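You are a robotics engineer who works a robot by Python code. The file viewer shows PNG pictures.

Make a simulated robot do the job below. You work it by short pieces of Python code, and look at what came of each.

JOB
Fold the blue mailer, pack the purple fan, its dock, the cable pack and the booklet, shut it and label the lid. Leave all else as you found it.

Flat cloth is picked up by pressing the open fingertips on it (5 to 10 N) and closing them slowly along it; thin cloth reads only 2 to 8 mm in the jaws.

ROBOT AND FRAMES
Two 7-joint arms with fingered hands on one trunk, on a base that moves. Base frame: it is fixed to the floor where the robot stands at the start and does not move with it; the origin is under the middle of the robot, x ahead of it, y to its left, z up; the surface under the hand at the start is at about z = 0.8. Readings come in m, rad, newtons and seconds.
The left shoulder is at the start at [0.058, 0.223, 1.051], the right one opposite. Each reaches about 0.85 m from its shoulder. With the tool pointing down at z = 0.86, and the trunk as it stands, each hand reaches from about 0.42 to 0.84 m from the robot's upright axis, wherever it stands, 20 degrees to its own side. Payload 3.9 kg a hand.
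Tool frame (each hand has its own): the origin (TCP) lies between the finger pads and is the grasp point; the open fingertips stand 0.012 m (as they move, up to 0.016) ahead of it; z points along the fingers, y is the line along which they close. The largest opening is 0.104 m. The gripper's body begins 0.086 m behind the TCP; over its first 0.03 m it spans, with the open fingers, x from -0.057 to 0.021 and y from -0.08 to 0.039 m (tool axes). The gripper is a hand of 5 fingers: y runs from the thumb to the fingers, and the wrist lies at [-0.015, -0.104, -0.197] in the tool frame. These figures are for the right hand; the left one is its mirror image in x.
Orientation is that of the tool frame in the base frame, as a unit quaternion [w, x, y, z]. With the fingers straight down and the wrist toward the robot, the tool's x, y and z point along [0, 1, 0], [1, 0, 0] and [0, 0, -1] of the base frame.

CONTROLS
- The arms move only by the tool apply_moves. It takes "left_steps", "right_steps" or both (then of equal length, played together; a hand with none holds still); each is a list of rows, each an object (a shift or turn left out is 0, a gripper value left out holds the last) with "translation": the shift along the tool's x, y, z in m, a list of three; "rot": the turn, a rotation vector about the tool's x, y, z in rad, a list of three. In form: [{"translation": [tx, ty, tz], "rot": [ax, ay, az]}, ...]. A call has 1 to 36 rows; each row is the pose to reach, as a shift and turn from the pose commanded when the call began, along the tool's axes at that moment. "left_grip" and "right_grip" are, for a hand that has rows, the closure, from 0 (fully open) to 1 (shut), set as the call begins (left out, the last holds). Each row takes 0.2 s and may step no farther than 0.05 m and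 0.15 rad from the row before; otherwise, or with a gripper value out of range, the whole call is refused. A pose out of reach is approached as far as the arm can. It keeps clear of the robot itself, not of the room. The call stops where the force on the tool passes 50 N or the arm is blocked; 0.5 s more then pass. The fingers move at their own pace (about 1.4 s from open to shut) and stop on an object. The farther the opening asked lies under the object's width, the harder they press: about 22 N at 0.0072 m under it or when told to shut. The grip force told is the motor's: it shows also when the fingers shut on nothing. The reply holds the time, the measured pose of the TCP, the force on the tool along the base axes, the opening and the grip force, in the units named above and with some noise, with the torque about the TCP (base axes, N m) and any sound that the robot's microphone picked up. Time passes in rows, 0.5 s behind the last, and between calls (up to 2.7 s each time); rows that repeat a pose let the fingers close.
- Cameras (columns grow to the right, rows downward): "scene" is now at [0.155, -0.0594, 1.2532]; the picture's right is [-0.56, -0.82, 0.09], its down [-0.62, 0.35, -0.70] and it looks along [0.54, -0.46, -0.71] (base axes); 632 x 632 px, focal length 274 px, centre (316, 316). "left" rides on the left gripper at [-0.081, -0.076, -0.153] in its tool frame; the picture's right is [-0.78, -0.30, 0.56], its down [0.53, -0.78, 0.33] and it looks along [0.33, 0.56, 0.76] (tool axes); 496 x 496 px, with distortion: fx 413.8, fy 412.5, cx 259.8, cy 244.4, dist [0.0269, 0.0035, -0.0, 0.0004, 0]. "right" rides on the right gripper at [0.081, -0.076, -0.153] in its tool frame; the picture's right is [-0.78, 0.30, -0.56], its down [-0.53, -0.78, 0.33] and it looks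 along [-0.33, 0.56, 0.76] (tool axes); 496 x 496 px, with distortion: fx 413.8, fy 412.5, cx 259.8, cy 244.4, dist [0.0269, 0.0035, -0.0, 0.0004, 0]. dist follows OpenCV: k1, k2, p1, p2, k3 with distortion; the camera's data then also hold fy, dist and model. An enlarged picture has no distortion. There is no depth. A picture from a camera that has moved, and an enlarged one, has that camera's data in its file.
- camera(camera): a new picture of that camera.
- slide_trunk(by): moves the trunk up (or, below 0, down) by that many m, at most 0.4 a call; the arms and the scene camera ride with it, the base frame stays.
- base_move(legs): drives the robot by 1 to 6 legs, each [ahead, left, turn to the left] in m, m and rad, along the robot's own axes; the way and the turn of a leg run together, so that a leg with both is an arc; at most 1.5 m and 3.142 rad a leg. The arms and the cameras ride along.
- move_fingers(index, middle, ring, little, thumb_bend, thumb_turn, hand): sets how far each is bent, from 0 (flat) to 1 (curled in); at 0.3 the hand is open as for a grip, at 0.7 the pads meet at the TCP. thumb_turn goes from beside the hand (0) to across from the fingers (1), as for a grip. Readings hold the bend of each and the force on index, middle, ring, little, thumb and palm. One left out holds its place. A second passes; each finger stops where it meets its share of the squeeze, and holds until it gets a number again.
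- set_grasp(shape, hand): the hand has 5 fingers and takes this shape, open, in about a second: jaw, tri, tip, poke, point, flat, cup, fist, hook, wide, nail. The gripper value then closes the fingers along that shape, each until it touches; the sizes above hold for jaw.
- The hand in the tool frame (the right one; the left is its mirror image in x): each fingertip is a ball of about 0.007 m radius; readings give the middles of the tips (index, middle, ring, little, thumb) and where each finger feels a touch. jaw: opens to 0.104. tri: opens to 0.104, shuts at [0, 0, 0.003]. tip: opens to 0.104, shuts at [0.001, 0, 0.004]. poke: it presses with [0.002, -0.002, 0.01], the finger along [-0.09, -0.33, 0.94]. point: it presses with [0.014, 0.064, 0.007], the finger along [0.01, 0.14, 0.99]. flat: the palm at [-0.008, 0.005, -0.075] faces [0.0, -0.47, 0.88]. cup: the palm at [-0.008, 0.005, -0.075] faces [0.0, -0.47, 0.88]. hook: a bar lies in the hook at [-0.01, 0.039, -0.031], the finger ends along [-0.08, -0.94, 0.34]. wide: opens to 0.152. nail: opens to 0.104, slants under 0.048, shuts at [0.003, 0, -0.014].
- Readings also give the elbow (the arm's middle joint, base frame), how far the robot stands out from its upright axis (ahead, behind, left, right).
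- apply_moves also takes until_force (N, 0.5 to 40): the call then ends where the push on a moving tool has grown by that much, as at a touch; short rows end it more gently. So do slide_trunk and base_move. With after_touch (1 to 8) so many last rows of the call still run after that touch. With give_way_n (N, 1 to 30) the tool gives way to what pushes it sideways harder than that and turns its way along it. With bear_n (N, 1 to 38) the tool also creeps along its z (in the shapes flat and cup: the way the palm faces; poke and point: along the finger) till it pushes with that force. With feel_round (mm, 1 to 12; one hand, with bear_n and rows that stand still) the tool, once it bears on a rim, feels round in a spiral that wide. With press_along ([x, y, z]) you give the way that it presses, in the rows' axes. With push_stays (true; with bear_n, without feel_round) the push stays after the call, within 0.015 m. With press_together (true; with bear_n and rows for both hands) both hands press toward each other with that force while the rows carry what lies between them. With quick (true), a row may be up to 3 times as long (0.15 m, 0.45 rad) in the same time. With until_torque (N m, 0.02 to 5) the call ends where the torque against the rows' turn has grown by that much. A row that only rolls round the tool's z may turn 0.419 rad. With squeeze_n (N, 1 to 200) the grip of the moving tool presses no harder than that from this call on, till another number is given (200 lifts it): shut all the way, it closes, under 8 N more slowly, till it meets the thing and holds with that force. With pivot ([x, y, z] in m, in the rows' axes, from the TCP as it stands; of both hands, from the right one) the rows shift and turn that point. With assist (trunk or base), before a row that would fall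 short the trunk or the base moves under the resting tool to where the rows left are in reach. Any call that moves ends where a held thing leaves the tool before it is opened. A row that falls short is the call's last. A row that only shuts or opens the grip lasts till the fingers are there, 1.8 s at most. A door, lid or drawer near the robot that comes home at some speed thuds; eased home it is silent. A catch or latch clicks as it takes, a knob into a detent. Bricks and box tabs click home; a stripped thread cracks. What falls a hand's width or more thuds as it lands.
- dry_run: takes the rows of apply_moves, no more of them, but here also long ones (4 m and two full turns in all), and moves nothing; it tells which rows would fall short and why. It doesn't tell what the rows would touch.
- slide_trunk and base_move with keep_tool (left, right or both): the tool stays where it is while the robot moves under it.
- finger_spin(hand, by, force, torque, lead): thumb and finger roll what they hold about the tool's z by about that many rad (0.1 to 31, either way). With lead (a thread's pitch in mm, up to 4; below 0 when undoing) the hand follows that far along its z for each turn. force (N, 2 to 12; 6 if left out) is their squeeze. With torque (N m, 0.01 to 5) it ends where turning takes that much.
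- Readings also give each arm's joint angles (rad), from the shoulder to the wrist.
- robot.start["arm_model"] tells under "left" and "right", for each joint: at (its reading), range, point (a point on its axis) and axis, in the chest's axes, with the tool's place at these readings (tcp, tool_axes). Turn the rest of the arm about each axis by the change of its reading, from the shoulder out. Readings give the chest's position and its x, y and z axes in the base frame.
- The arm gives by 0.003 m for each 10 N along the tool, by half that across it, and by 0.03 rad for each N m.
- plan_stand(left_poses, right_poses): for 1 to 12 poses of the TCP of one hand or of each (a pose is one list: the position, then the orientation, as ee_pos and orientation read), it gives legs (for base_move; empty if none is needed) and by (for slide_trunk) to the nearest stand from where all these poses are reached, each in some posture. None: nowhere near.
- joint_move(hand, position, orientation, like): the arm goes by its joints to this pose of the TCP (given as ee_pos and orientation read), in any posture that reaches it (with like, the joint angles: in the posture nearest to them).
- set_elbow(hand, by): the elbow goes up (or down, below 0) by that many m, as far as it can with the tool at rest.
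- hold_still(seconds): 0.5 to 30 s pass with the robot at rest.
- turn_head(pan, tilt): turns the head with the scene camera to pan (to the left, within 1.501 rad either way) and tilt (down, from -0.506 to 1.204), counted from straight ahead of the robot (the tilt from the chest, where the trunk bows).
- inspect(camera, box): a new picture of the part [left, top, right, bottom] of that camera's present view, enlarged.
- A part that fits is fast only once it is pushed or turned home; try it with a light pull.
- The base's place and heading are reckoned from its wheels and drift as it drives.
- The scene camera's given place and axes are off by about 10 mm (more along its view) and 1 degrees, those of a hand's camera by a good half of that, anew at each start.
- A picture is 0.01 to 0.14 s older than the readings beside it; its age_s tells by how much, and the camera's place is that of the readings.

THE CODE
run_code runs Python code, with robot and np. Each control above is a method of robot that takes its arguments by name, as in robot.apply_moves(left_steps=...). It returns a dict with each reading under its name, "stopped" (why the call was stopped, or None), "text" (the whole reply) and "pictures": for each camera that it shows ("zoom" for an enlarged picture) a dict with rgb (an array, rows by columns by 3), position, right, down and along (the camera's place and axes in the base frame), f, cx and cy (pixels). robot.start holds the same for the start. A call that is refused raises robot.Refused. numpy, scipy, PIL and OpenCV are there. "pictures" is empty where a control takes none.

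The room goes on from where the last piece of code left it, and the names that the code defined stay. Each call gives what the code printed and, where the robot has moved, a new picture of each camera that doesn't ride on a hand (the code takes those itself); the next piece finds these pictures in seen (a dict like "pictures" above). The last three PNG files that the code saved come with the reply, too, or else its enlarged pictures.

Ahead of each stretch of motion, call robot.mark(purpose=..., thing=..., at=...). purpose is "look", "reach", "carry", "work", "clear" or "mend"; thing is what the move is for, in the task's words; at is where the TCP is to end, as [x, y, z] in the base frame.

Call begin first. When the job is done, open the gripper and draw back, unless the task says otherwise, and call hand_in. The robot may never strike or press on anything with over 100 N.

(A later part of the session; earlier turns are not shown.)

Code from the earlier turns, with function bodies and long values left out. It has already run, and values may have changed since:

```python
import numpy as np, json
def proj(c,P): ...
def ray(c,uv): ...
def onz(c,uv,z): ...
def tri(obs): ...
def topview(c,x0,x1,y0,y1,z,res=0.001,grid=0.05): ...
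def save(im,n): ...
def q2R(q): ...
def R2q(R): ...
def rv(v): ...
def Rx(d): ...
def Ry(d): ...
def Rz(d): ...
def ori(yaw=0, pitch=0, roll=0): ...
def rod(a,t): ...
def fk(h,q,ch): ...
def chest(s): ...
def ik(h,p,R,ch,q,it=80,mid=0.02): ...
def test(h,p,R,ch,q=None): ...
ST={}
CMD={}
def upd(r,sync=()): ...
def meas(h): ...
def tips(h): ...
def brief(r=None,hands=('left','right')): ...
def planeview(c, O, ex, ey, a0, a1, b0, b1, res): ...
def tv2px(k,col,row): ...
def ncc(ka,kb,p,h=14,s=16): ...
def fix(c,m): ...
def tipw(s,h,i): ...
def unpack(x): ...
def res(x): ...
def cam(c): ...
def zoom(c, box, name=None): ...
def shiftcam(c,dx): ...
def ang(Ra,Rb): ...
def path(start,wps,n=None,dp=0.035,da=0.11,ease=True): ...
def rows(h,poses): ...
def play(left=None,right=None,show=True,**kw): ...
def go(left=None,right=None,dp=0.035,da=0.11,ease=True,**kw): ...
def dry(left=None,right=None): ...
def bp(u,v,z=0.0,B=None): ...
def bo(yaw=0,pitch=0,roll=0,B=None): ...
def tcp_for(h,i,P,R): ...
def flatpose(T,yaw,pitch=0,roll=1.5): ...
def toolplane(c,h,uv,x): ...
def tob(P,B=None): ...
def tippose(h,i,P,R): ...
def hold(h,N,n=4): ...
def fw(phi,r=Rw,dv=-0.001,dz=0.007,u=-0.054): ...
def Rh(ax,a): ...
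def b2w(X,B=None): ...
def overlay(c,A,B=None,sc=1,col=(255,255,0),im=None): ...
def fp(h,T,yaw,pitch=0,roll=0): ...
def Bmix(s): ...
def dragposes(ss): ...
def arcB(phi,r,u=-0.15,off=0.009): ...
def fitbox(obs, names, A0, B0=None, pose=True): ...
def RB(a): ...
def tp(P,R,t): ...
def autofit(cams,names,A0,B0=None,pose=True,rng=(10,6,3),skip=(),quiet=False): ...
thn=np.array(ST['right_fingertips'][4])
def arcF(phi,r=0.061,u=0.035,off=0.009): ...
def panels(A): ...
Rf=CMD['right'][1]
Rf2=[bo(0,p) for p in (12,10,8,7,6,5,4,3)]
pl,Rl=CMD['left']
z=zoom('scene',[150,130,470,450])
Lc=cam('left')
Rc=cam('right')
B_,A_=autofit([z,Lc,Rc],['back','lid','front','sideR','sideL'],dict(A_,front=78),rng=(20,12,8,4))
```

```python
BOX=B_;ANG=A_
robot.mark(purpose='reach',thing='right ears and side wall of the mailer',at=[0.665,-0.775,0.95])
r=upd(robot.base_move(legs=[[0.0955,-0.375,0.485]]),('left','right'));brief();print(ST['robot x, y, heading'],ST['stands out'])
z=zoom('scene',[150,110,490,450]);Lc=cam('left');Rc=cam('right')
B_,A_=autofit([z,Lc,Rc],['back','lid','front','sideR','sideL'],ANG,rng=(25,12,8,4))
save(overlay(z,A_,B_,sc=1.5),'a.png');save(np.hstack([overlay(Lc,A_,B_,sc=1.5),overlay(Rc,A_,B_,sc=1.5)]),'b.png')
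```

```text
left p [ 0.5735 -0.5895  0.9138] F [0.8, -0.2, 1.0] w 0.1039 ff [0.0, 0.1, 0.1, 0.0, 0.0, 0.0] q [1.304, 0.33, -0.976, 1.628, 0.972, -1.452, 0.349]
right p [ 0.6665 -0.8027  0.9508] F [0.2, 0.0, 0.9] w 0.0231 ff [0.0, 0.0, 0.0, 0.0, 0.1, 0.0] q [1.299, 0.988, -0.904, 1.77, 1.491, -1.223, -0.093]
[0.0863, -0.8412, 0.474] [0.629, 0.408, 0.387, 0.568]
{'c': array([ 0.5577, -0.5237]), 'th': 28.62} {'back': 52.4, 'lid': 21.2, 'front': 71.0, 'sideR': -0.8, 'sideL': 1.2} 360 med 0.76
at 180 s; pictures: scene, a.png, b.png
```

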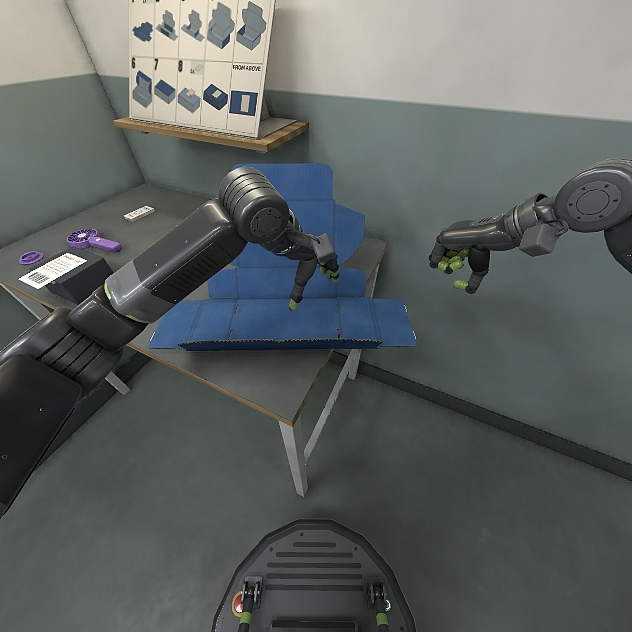

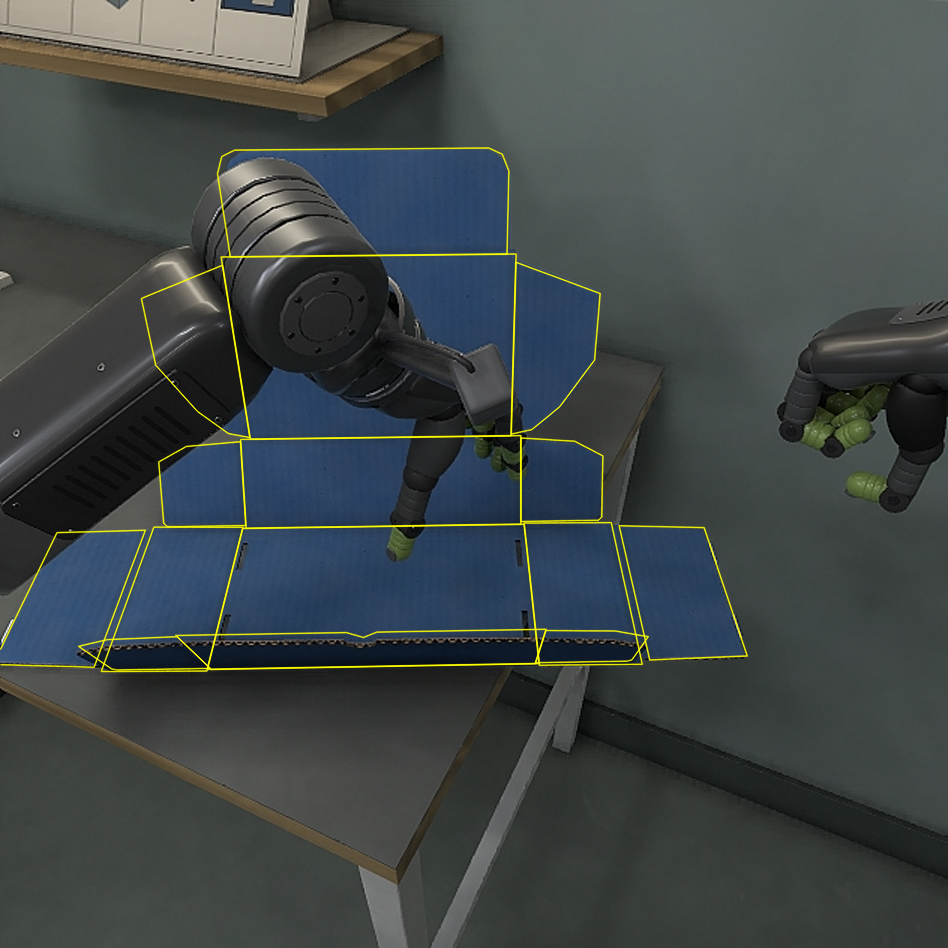

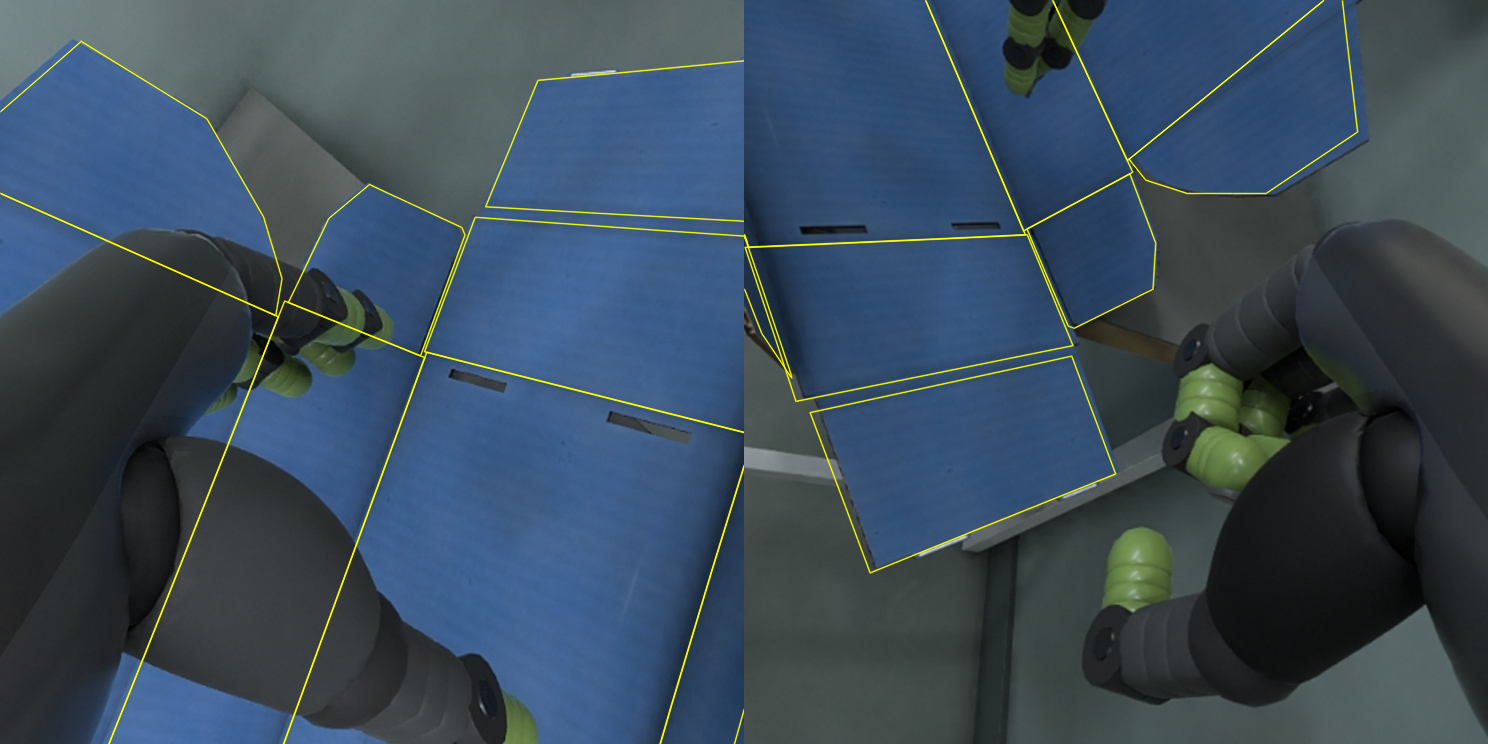

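```python
BOX=B_;ANG=dict(A_,back=56,lid=12,front=67);evv=bp(0,1)-bp(0,0);euu=bp(1,0)-bp(0,0)
ixf=np.array([0.0113,0.0925,-0.0199])
Rl=bo(0,0);Re=bo(75,-5)
WL=[(bp(0.03,-0.08,0.115),bo(-15,0)),(bp(0.06,-0.082,0.095),Rl),(bp(0.06,-0.079,0.056),Rl)]
WR=[tp(bp(-0.24,0.10,0.09),Re,ixf)]
dry(left=WL);dry(right=WR+[tp(bp(-0.175,0.115,0.03),Re,ixf),tp(bp(-0.09,0.04,0.03),Re,ixf),tp(bp(-0.175,-0.10,0.03),bo(85,-5),ixf),tp(bp(-0.09,-0.04,0.03),bo(85,-5),ixf)])
```

```text
every row is in reach
left fingertips at the last pose, as now bent (base frame): [[0.513, -0.486, 0.857], [0.506, -0.47, 0.856], [0.499, -0.456, 0.86], [0.489, -0.443, 0.879], [0.408, -0.536, 0.858]]
right hand would fall short: row 2 (row 2: the arm is stretched; short by 0.012 m and 0.0 rad; another posture of the arm reaches the last pose; with assist the robot looks for a place from which the rows are in reach)
right fingertips at the last pose, as now bent (base frame): [[0.612, -0.711, 0.871], [0.622, -0.698, 0.869], [0.638, -0.694, 0.878], [0.649, -0.689, 0.883], [0.624, -0.727, 0.839]]
at 180 s; pictures: scene
```

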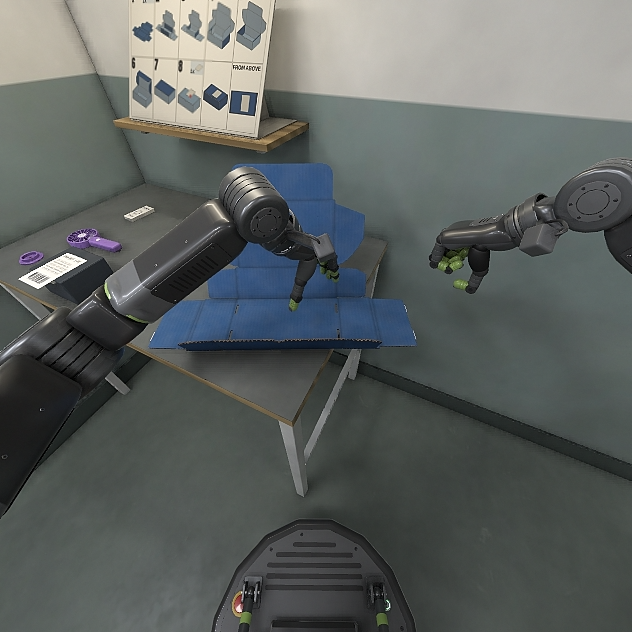

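```python
Re=bo(62,-5)
robot.mark(purpose='reach',thing='front wall of the mailer (hold)',at=list(WL[-1][0]))
r=go(left=WL,right=[tp(bp(-0.255,0.10,0.075),Re,ixf)],show=False)
r=play(left=[WL[-1]],left_grip=1.0,squeeze_n=15)
r=upd(robot.move_fingers(index=0.0,hand='right'))
brief();print(ST['left_fingertips'],ST['right_fingertips'],ST.get('left_touch'))
z=zoom('scene',[150,110,490,450]);Lc=cam('left');Rc=cam('right')
B_,A_=autofit([z,Lc,Rc],['back','lid','front','sideR','sideL'],dict(ANG,front=88),rng=(20,12,8,4))
save(overlay(z,A_,B_,sc=1.5),'a.png');save(np.hstack([overlay(Lc,A_,B_,sc=1.5),overlay(Rc,A_,B_,sc=1.5)]),'b.png')
print(tob(tips('left'),B_))
```

```text
> left joints allow a turn about the tool's z of: [4.014, -1.745]
left p [ 0.4599 -0.5074  0.8613] F [-0.3, -0.1, -0.6] w 0.0026 ff [9.2, 1.4, 0.4, 0.0, 11.0, 0.1] q [1.07, 0.618, -0.979, 2.103, 0.593, -1.731, 1.108]
right p [ 0.7792 -0.7939  0.8661] F [0.5, 0.5, 0.1] w 0.0231 ff [0.1, 0.1, 0.1, 0.0, 0.0, 0.0] q [1.403, 0.602, -0.983, 0.899, 1.562, -1.405, -0.922]
left p [ 0.4617 -0.5067  0.8613] F [-0.1, -0.9, 0.7] w 0.0 ff [8.0, 2.9, 0.9, 0.0, 12.1, 0.0] q [1.072, 0.618, -0.981, 2.103, 0.593, -1.731, 1.108]
right p [ 0.7793 -0.7941  0.8661] F [-0.1, 0.6, 0.3] w 0.0163 ff [0.1, 0.1, 0.1, 0.1, 0.0, 0.0] q [1.403, 0.602, -0.983, 0.899, 1.562, -1.405, -0.922]
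[[-0.0064, -0.0015, 0.0032], [0.0099, 0.0001, 0.0017], [0.0271, 0.0006, -0.0004], [0.0427, 0.0017, -0.0119], [-0.0011, -0.014, 0.0022]] [[0.006, 0.0026, -0.0216], [-0.0088, -0.0043, -0.0468], [-0.025, -0.0068, -0.0563], [-0.0373, -0.008, -0.0609], [0.0012, -0.0284, -0.0147]] [[-0.007, -0.0061, 0.0041], [0.0104, -0.0058, 0.0021], [0.0272, -0.0064, 0.0011], None, [-0.001, -0.0089, 0.001]]
{'c': array([ 0.5579, -0.5236]), 'th': 28.79} {'back': 53.8, 'lid': 13.3, 'front': 79.6, 'sideR': -0.4, 'sideL': 2.9} 339 med 0.49
[[ 0.0548 -0.0777  0.0553]
 [ 0.0711 -0.076   0.0568]
 [ 0.0883 -0.0755  0.059 ]
 [ 0.1038 -0.0743  0.0705]
 [ 0.0602 -0.0902  0.0562]]
at 189 s; pictures: scene, a.png, b.png
```

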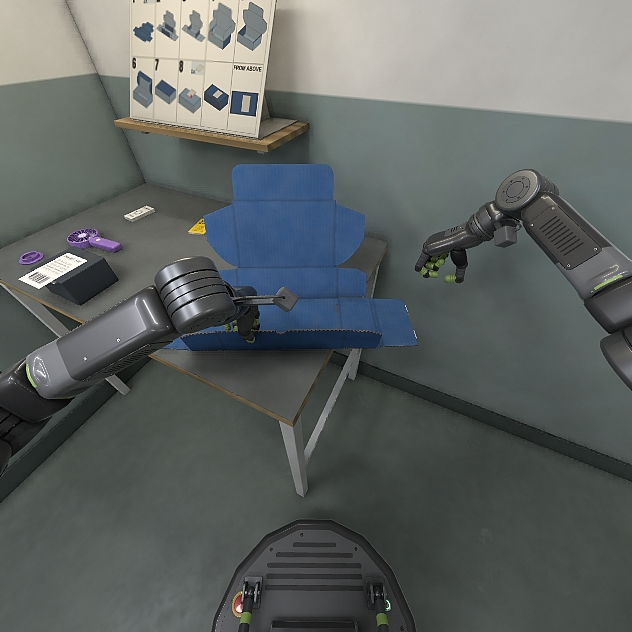

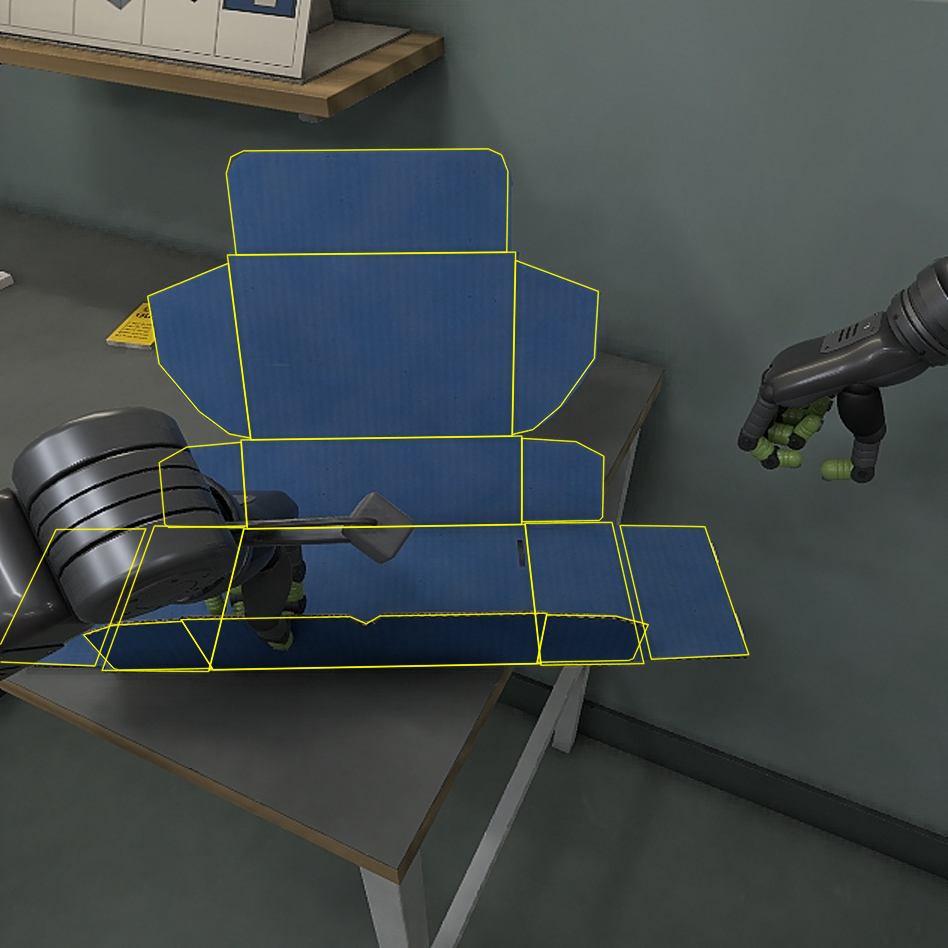

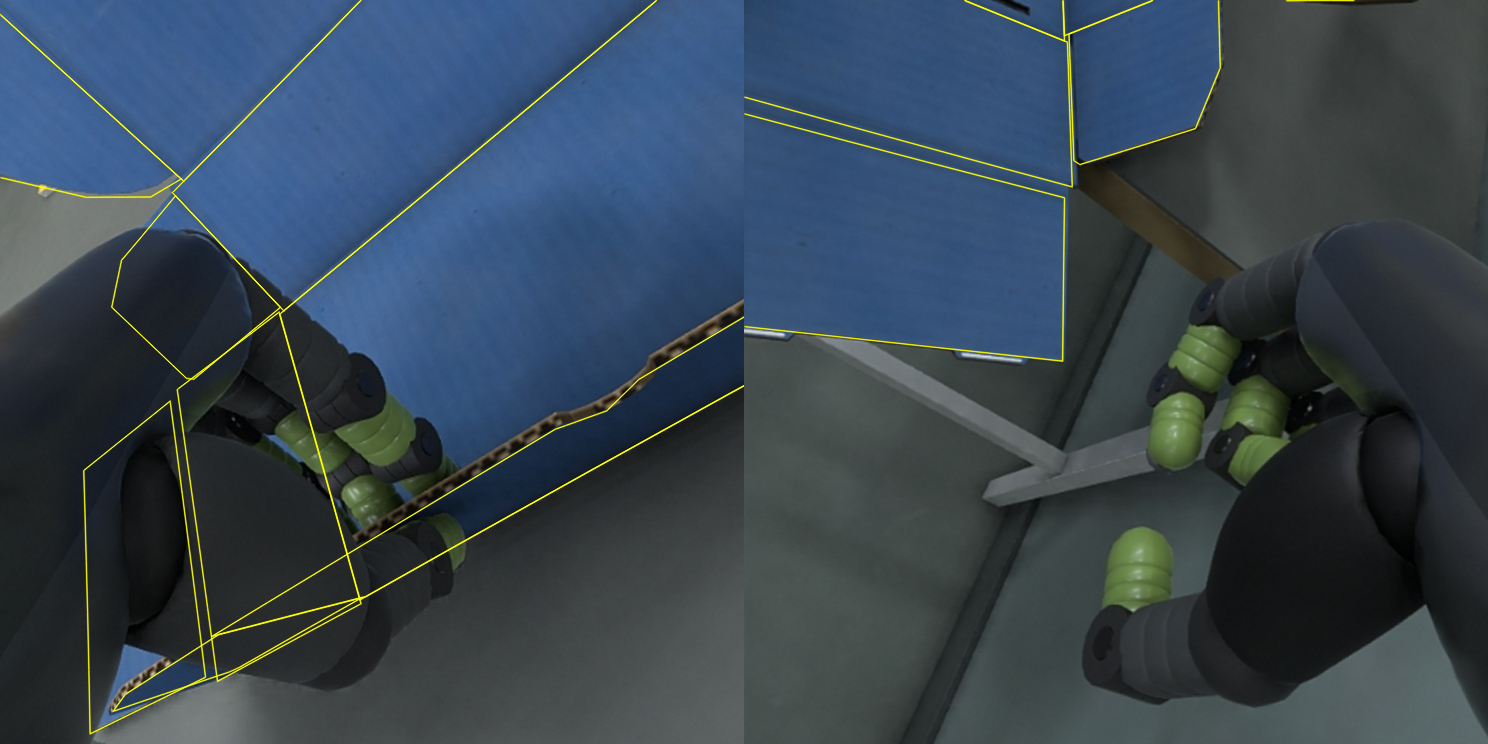

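```python
BOX=B_;ANG=A_;evv=bp(0,1)-bp(0,0);euu=bp(1,0)-bp(0,0)
pl,Rl=meas('left');CMD['left']=(pl,Rl)
robot.mark(purpose='work',thing='front wall of the mailer (hold)',at=list(pl+evv*0.006))
r=play(left=[(pl+[0,0,-0.002],Rl),(pl+[0,0,-0.003],Rl)]+[(pl+[0,0,-0.003]+evv*0.0015*min(i,4),Rl) for i in range(1,9)],bear_n=10,press_along=[float(x) for x in Rl.T@[0,0,-1.]],push_stays=True)
print(ST['right_fingertips'],tob(tips('left')))
z=zoom('scene',[150,110,490,450]);Lc=cam('left');Rc=cam('right')
B_,A_=autofit([z,Lc,Rc],['back','lid','front','sideR','sideL'],dict(ANG,front=88),rng=(12,8,4))
save(overlay(z,A_,B_,sc=1.5),'a.png');save(np.hstack([overlay(Lc,A_,B_,sc=1.5),overlay(Rc,A_,B_,sc=1.5)]),'b.png')
```

```text
> left joints allow a turn about the tool's z of: [4.014, -1.745]
left p [ 0.4673 -0.5063  0.8602] F [-0.7, -1.5, 11.0] w 0.0005 ff [9.8, 3.0, 1.0, 0.1, 14.2, 0.0] q [1.07, 0.613, -0.979, 2.079, 0.59, -1.71, 1.096]
right p [ 0.7781 -0.793   0.8671] F [0.1, -0.8, -0.1] w 0.0946 ff [0.1, 0.0, 0.0, 0.1, 0.0, 0.0] q [1.403, 0.599, -0.983, 0.892, 1.562, -1.405, -0.923]
[[0.0098, 0.0818, -0.0151], [-0.0088, -0.0043, -0.0468], [-0.025, -0.0068, -0.0563], [-0.0373, -0.008, -0.0609], [0.0012, -0.0284, -0.0147]] [[ 0.0554 -0.0741  0.0553]
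 [ 0.0694 -0.0734  0.0554]
 [ 0.0851 -0.0726  0.0582]
 [ 0.1016 -0.0691  0.0692]
 [ 0.0584 -0.0855  0.0557]]
{'c': array([ 0.557 , -0.5237]), 'th': 28.52} {'back': 53.8, 'lid': 13.9, 'front': 84.3, 'sideR': -0.4, 'sideL': 4.4} 340 med 0.42
at 191 s; pictures: scene, a.png, b.png
```

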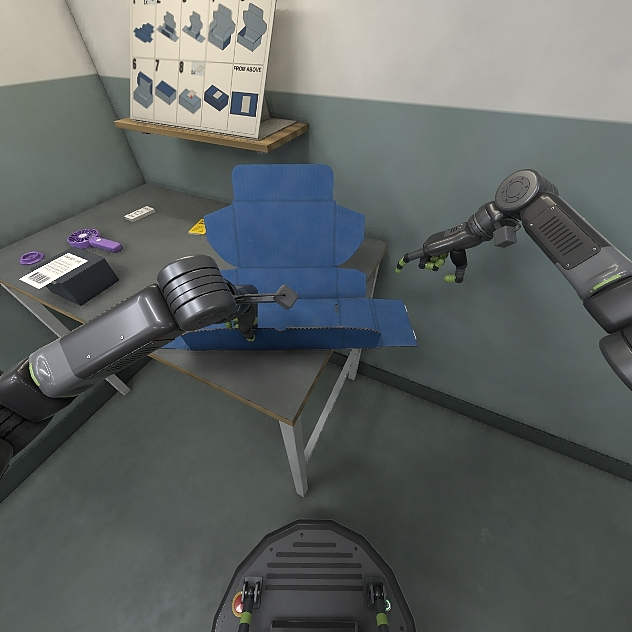

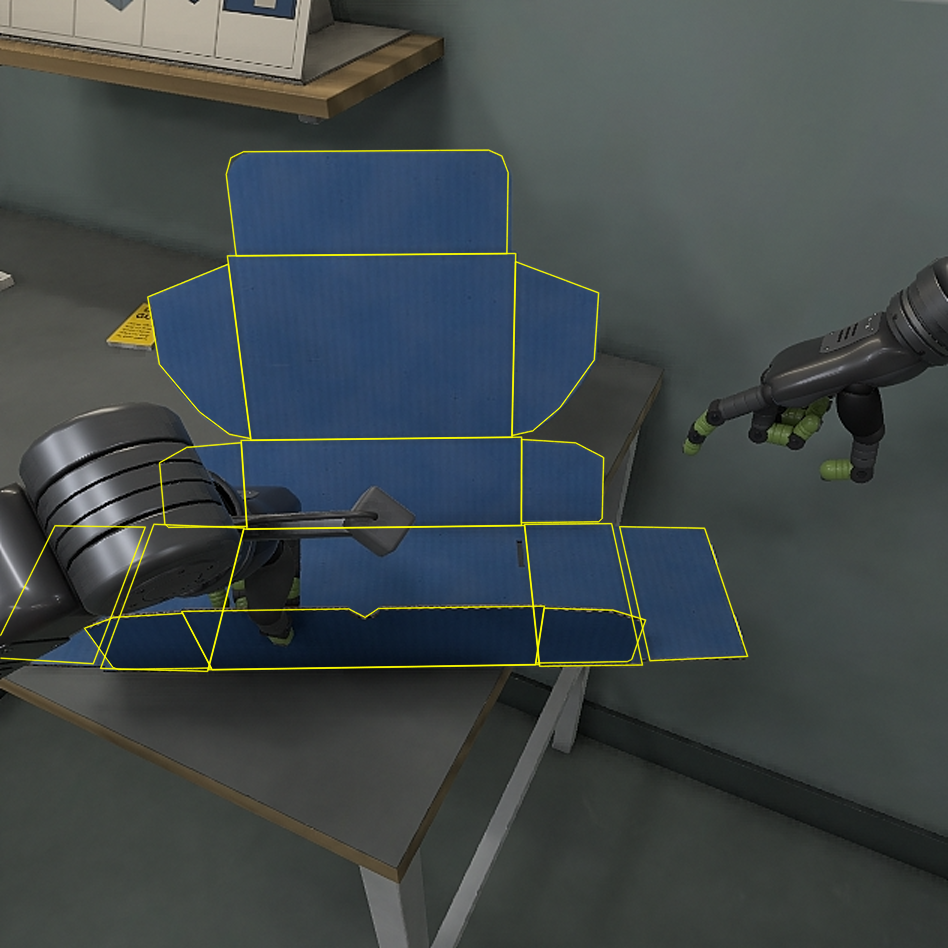

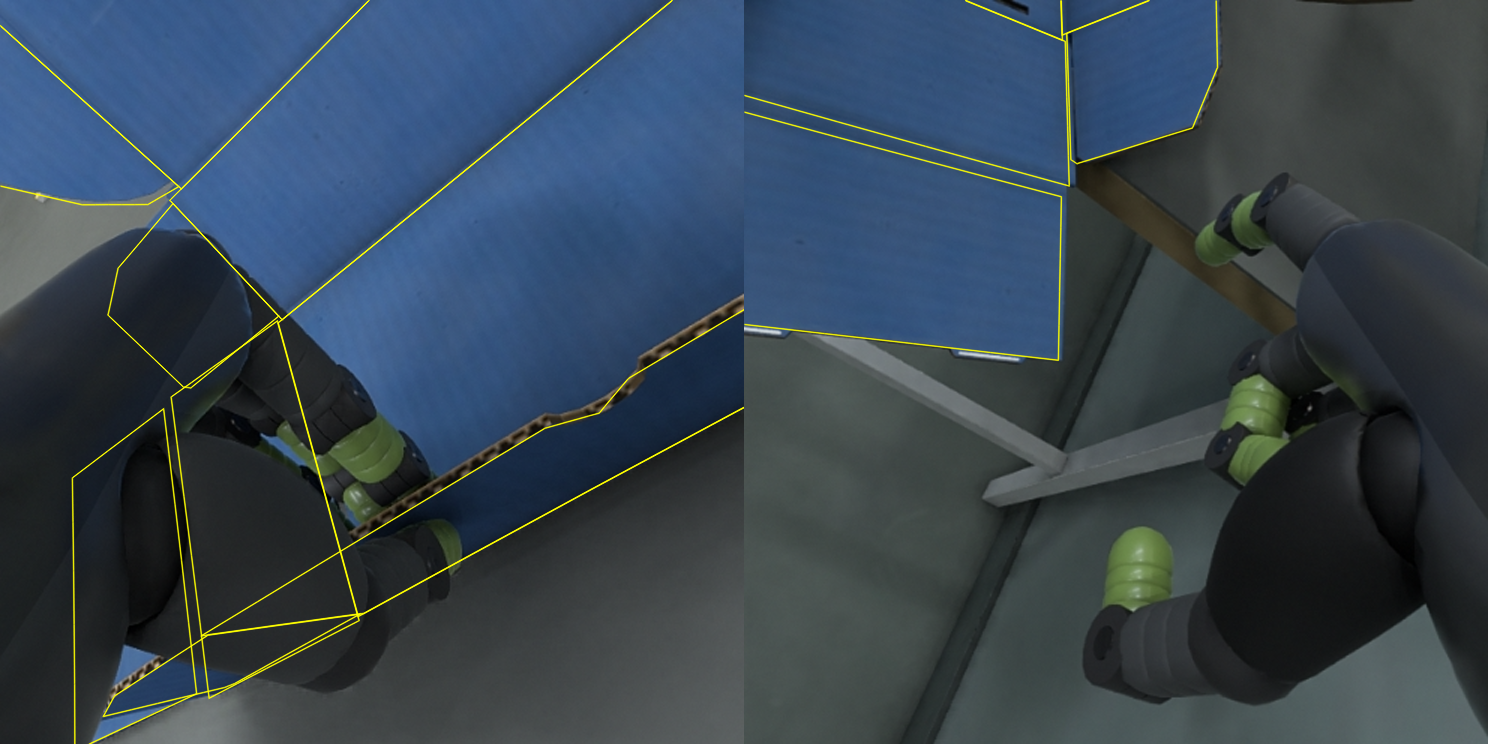

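```python
BOX=B_;ANG=dict(A_,front=87);evv=bp(0,1)-bp(0,0);euu=bp(1,0)-bp(0,0)
r=upd(robot.hold_still(seconds=0.5));ixf=np.array(ST['right_fingertips'][0]);print(ixf)
Re=bo(62,-5)
robot.mark(purpose='reach',thing='back right ear of the mailer',at=list(tp(bp(-0.178,0.116,0.014),Re,ixf)[0]))
r=go(right=[tp(bp(-0.225,0.119,0.035),Re,ixf),tp(bp(-0.198,0.120,0.017),Re,ixf),tp(bp(-0.178,0.117,0.014),Re,ixf)],dp=0.02)
robot.mark(purpose='work',thing='back right ear of the mailer',at=list(tp(bp(-0.132,0.041,0.046),Re,ixf)[0]))
r=go(right=[tp(bp(*p),Re,ixf) for p in [(-0.177,0.095,0.018),(-0.175,0.075,0.024),(-0.168,0.056,0.032),(-0.152,0.044,0.040),(-0.132,0.041,0.046)]],dp=0.012)
print(ST.get('right_touch'),tob(tips('right'))[0])
z=zoom('scene',[220,150,460,390]);Lc=cam('left');Rc=cam('right')
A=dict(ANG,back=80,earBR=90)
save(overlay(z,A,sc=1.5),'a.png');save(np.hstack([overlay(Lc,A,sc=1.5),overlay(Rc,A,sc=1.5)]),'b.png')
```

```text
[ 0.0109  0.0865 -0.0181]
  > right joints allow a turn about the tool's z of: [2.618, -0.349]
left p [ 0.4672 -0.5058  0.8603] F [-1.5, -1.2, 10.1] w 0.0008 ff [8.5, 3.4, 1.6, 0.0, 14.1, 0.0] q [1.072, 0.614, -0.977, 2.082, 0.592, -1.712, 1.094]
right p [ 0.7548 -0.7115  0.8058] F [0.2, 0.8, 0.8] w 0.1092 ff [0.6, 0.1, 0.0, 0.0, 0.0, 0.0] q [1.353, 0.431, -1.056, 0.817, 1.518, -1.248, -0.873]
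  > right joints allow a turn about the tool's z of: [3.316, -1.222]
left p [ 0.4659 -0.5062  0.8593] F [-0.8, -0.7, 9.0] w 0.0004 ff [10.0, 2.7, 1.6, 0.0, 14.8, 0.1] q [1.07, 0.614, -0.977, 2.079, 0.59, -1.71, 1.094]
right p [ 0.6671 -0.7046  0.8405] F [0.9, -0.8, 0.4] w 0.1097 ff [0.7, 0.0, 0.0, 0.1, 0.0, 0.0] q [1.279, 0.6, -1.056, 1.374, 1.436, -1.265, -0.475]
[[0.0225, 0.1029, -0.0229], None, None, None, None] [-0.1164  0.0395  0.053 ]
at 197 s; pictures: scene, a.png, b.png
```

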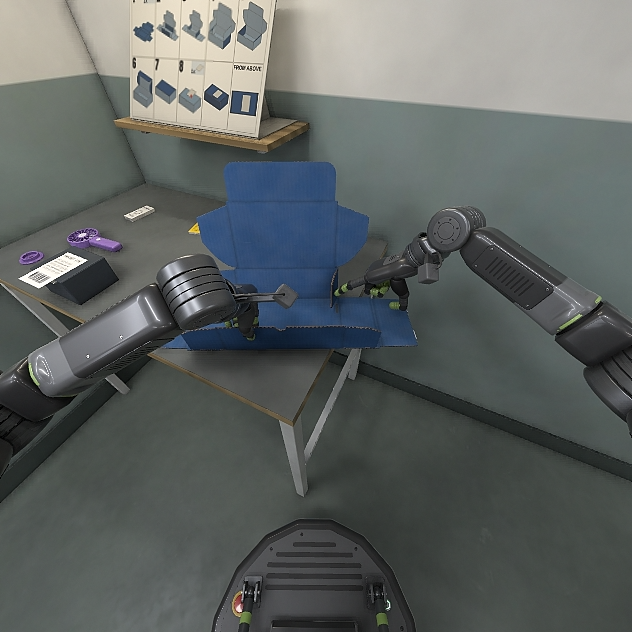

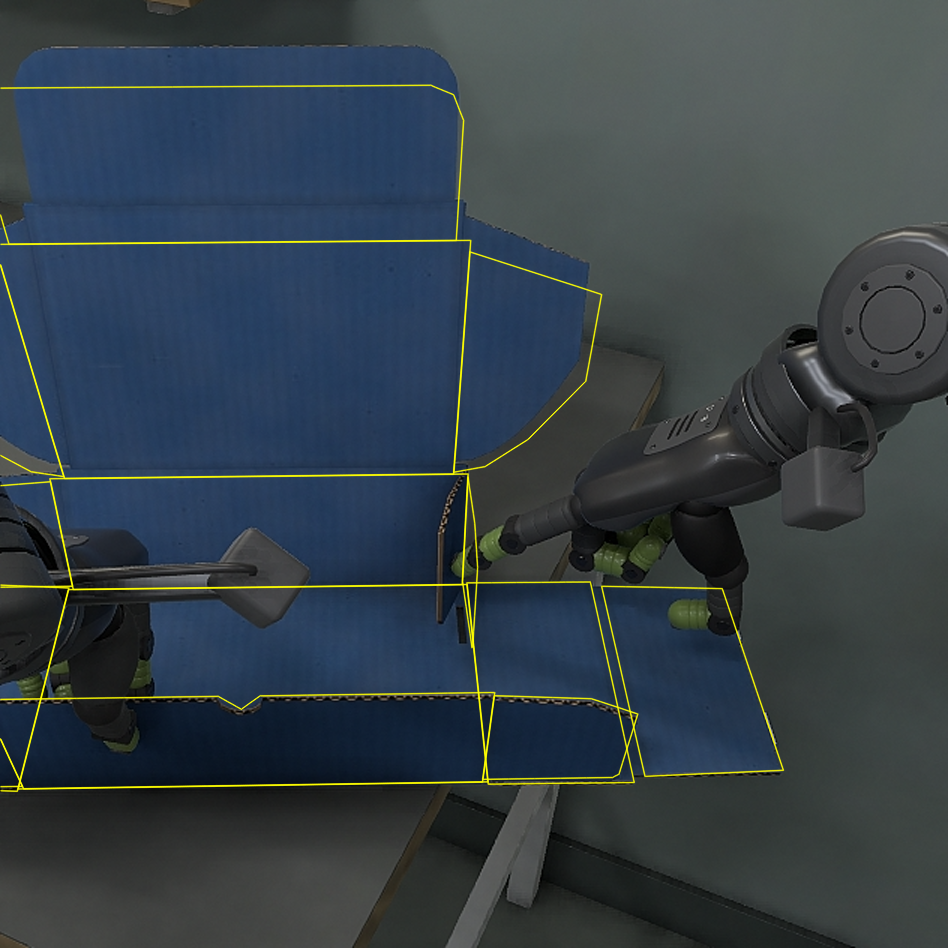

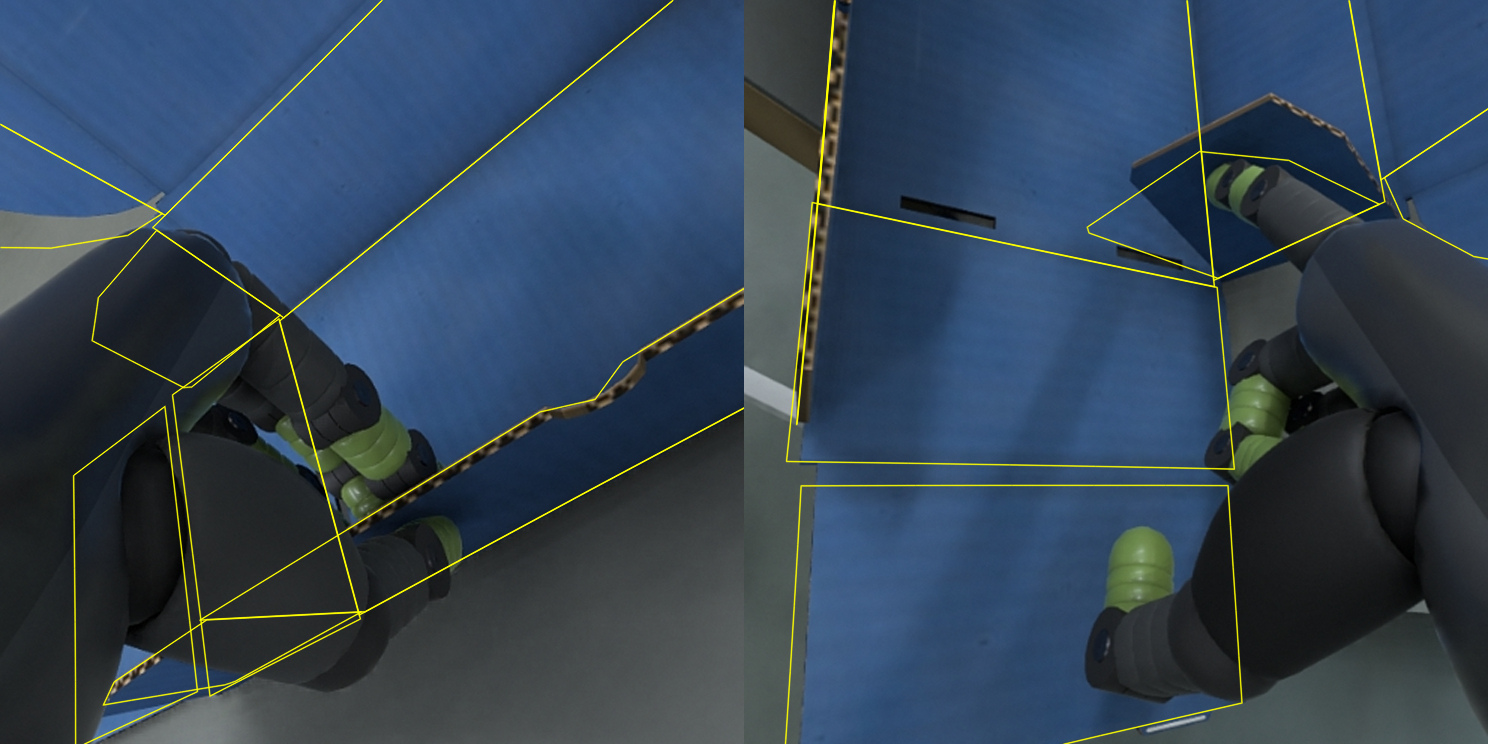

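```python
ixf=np.array(ST['right_fingertips'][0]);print(ixf)
robot.mark(purpose='work',thing='back right ear of the mailer',at=list(tp(bp(-0.088,0.053,0.049),Re,ixf)[0]))
r=play(right=[tp(bp(*p),Re,ixf) for p in [(-0.108,0.043,0.051),(-0.100,0.047,0.050),(-0.093,0.051,0.049),(-0.088,0.054,0.049)]])
print(ST.get('right_touch'),tob(tips('right'))[0])
z=zoom('scene',[220,150,460,390]);Rc=cam('right')
A=dict(ANG,back=62,earBR=135)
save(overlay(z,A,sc=1.5),'a.png');save(overlay(Rc,A,sc=1.5),'b.png')
```

```text
[ 0.0185  0.096  -0.024 ]
  > right joints allow a turn about the tool's z of: [2.967, -1.047]
left p [ 0.4658 -0.5062  0.8593] F [-0.9, -2.3, 9.8] w 0.0004 ff [9.9, 2.8, 1.7, 0.0, 14.9, 0.0] q [1.07, 0.614, -0.977, 2.079, 0.59, -1.71, 1.094]
right p [ 0.6658 -0.6716  0.837 ] F [0.1, 0.2, 0.3] w 0.1132 ff [0.7, 0.1, 0.0, 0.1, 0.0, 0.0] q [1.3, 0.508, -1.07, 1.292, 1.407, -1.257, -0.466]
[[0.0159, 0.1068, -0.0285], None, None, None, None] [-0.0841  0.0553  0.0549]
at 199 s; pictures: scene, a.png, b.png
```

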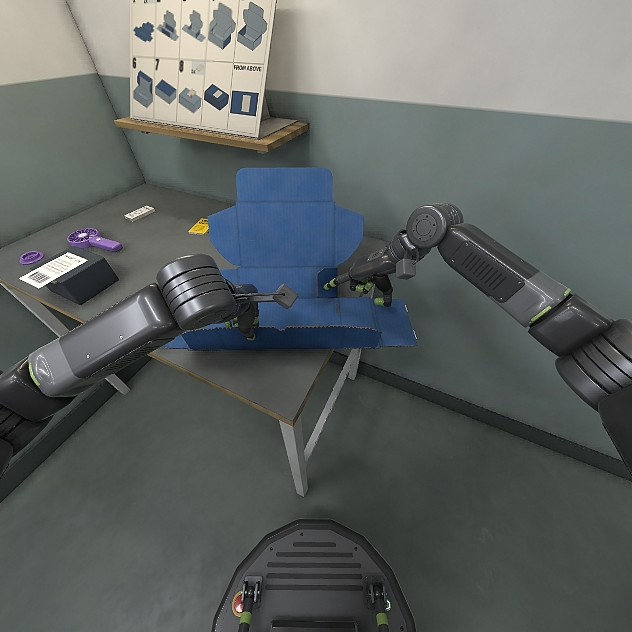

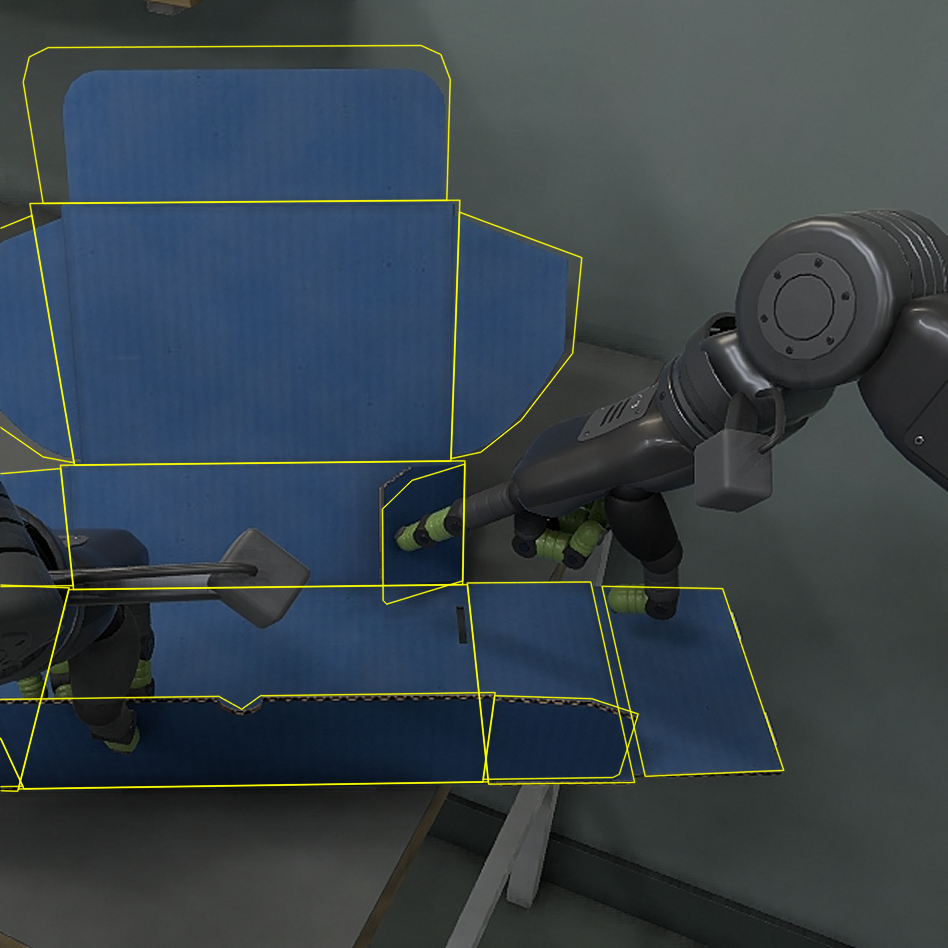

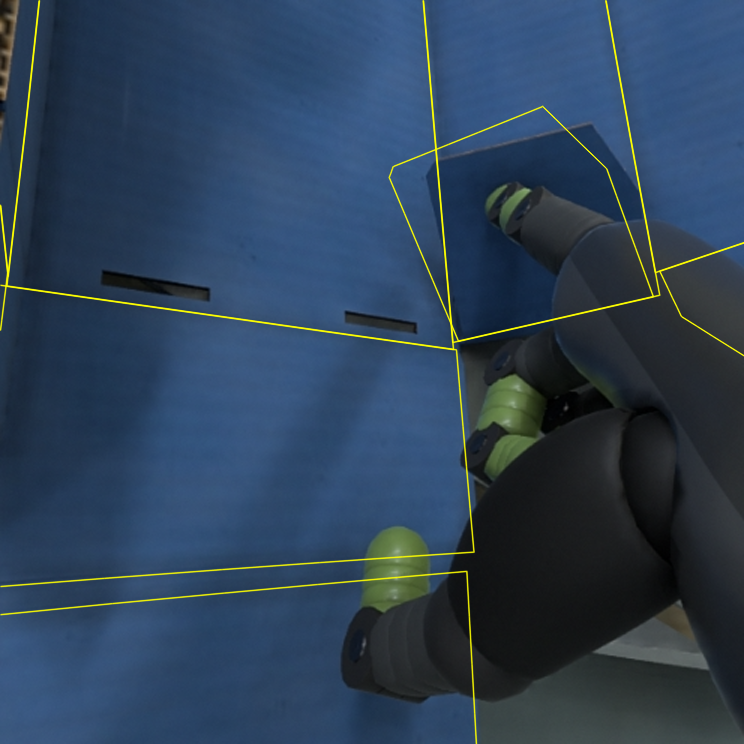

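```python
ixf=np.array(ST['right_fingertips'][0]);print(ixf)
Re2=bo(78,-5)
robot.mark(purpose='reach',thing='front right ear of the mailer',at=list(tp(bp(-0.175,-0.098,0.035),Re2,ixf)[0]))
r=go(right=[tp(bp(-0.125,0.045,0.054),Re,ixf),tp(bp(-0.19,0.0,0.055),bo(66,-5),ixf),tp(bp(-0.222,-0.07,0.045),bo(74,-5),ixf),tp(bp(-0.21,-0.103,0.037),Re2,ixf),tp(bp(-0.176,-0.099,0.035),Re2,ixf)],dp=0.025)
ixf=np.array(ST['right_fingertips'][0]);print(ixf,tob(tips('right'))[0])
za=zoom('scene',[220,150,460,390])
robot.mark(purpose='work',thing='front right ear of the mailer',at=list(tp(bp(-0.09,-0.035,0.035),Re2,ixf)[0]))
r=go(right=[tp(bp(u,v,0.035),Re2,ixf) for u,v in [(-0.1745,-0.085),(-0.172,-0.059),(-0.157,-0.036),(-0.132,-0.0255),(-0.105,-0.028),(-0.0905,-0.036)]],dp=0.013)
print(ST.get('right_touch'),tob(tips('right'))[0])
z=zoom('scene',[220,150,460,390]);Rc=cam('right')
A=dict(ANG,back=55,earBR=80,earFR=136)
save(np.hstack([overlay(za,dict(A,earFR=0),sc=1.25),overlay(z,A,sc=1.25)]),'a.png');save(overlay(Rc,A,sc=1.5),'b.png')
```

```text
[ 0.0187  0.0985 -0.0295]
  > right joints allow a turn about the tool's z of: [3.142, -2.618]
left p [ 0.4659 -0.5063  0.8591] F [-0.4, 0.2, 9.9] w 0.0004 ff [10.0, 2.9, 1.8, 0.1, 14.9, 0.0] q [1.066, 0.614, -0.979, 2.075, 0.588, -1.707, 1.093]
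right p [ 0.6001 -0.8165  0.8159] F [-0.3, 0.2, -0.4] w 0.1097 ff [0.1, 0.0, 0.0, 0.0, 0.0, 0.0] q [1.098, 0.937, -1.005, 1.737, 1.62, -1.271, -0.733]
[ 0.0114  0.0956 -0.0247] [-0.1803 -0.0925  0.0296]
  > right joints allow a turn about the tool's z of: [3.491, -2.269]
left p [ 0.4657 -0.5065  0.859 ] F [-0.5, -1.8, 9.3] w 0.0011 ff [8.9, 3.5, 1.6, 0.0, 14.7, 0.0] q [1.068, 0.613, -0.977, 2.079, 0.588, -1.71, 1.093]
right p [ 0.6059 -0.7103  0.8227] F [0.8, 0.3, -0.6] w 0.1075 ff [0.8, 0.1, 0.1, 0.0, 0.0, 0.0] q [1.222, 0.635, -1.08, 1.529, 1.515, -1.29, -0.63]
[[0.015, 0.1016, -0.0212], None, None, None, None] [-0.0914 -0.0366  0.0334]
at 205 s; pictures: scene, a.png, b.png
```

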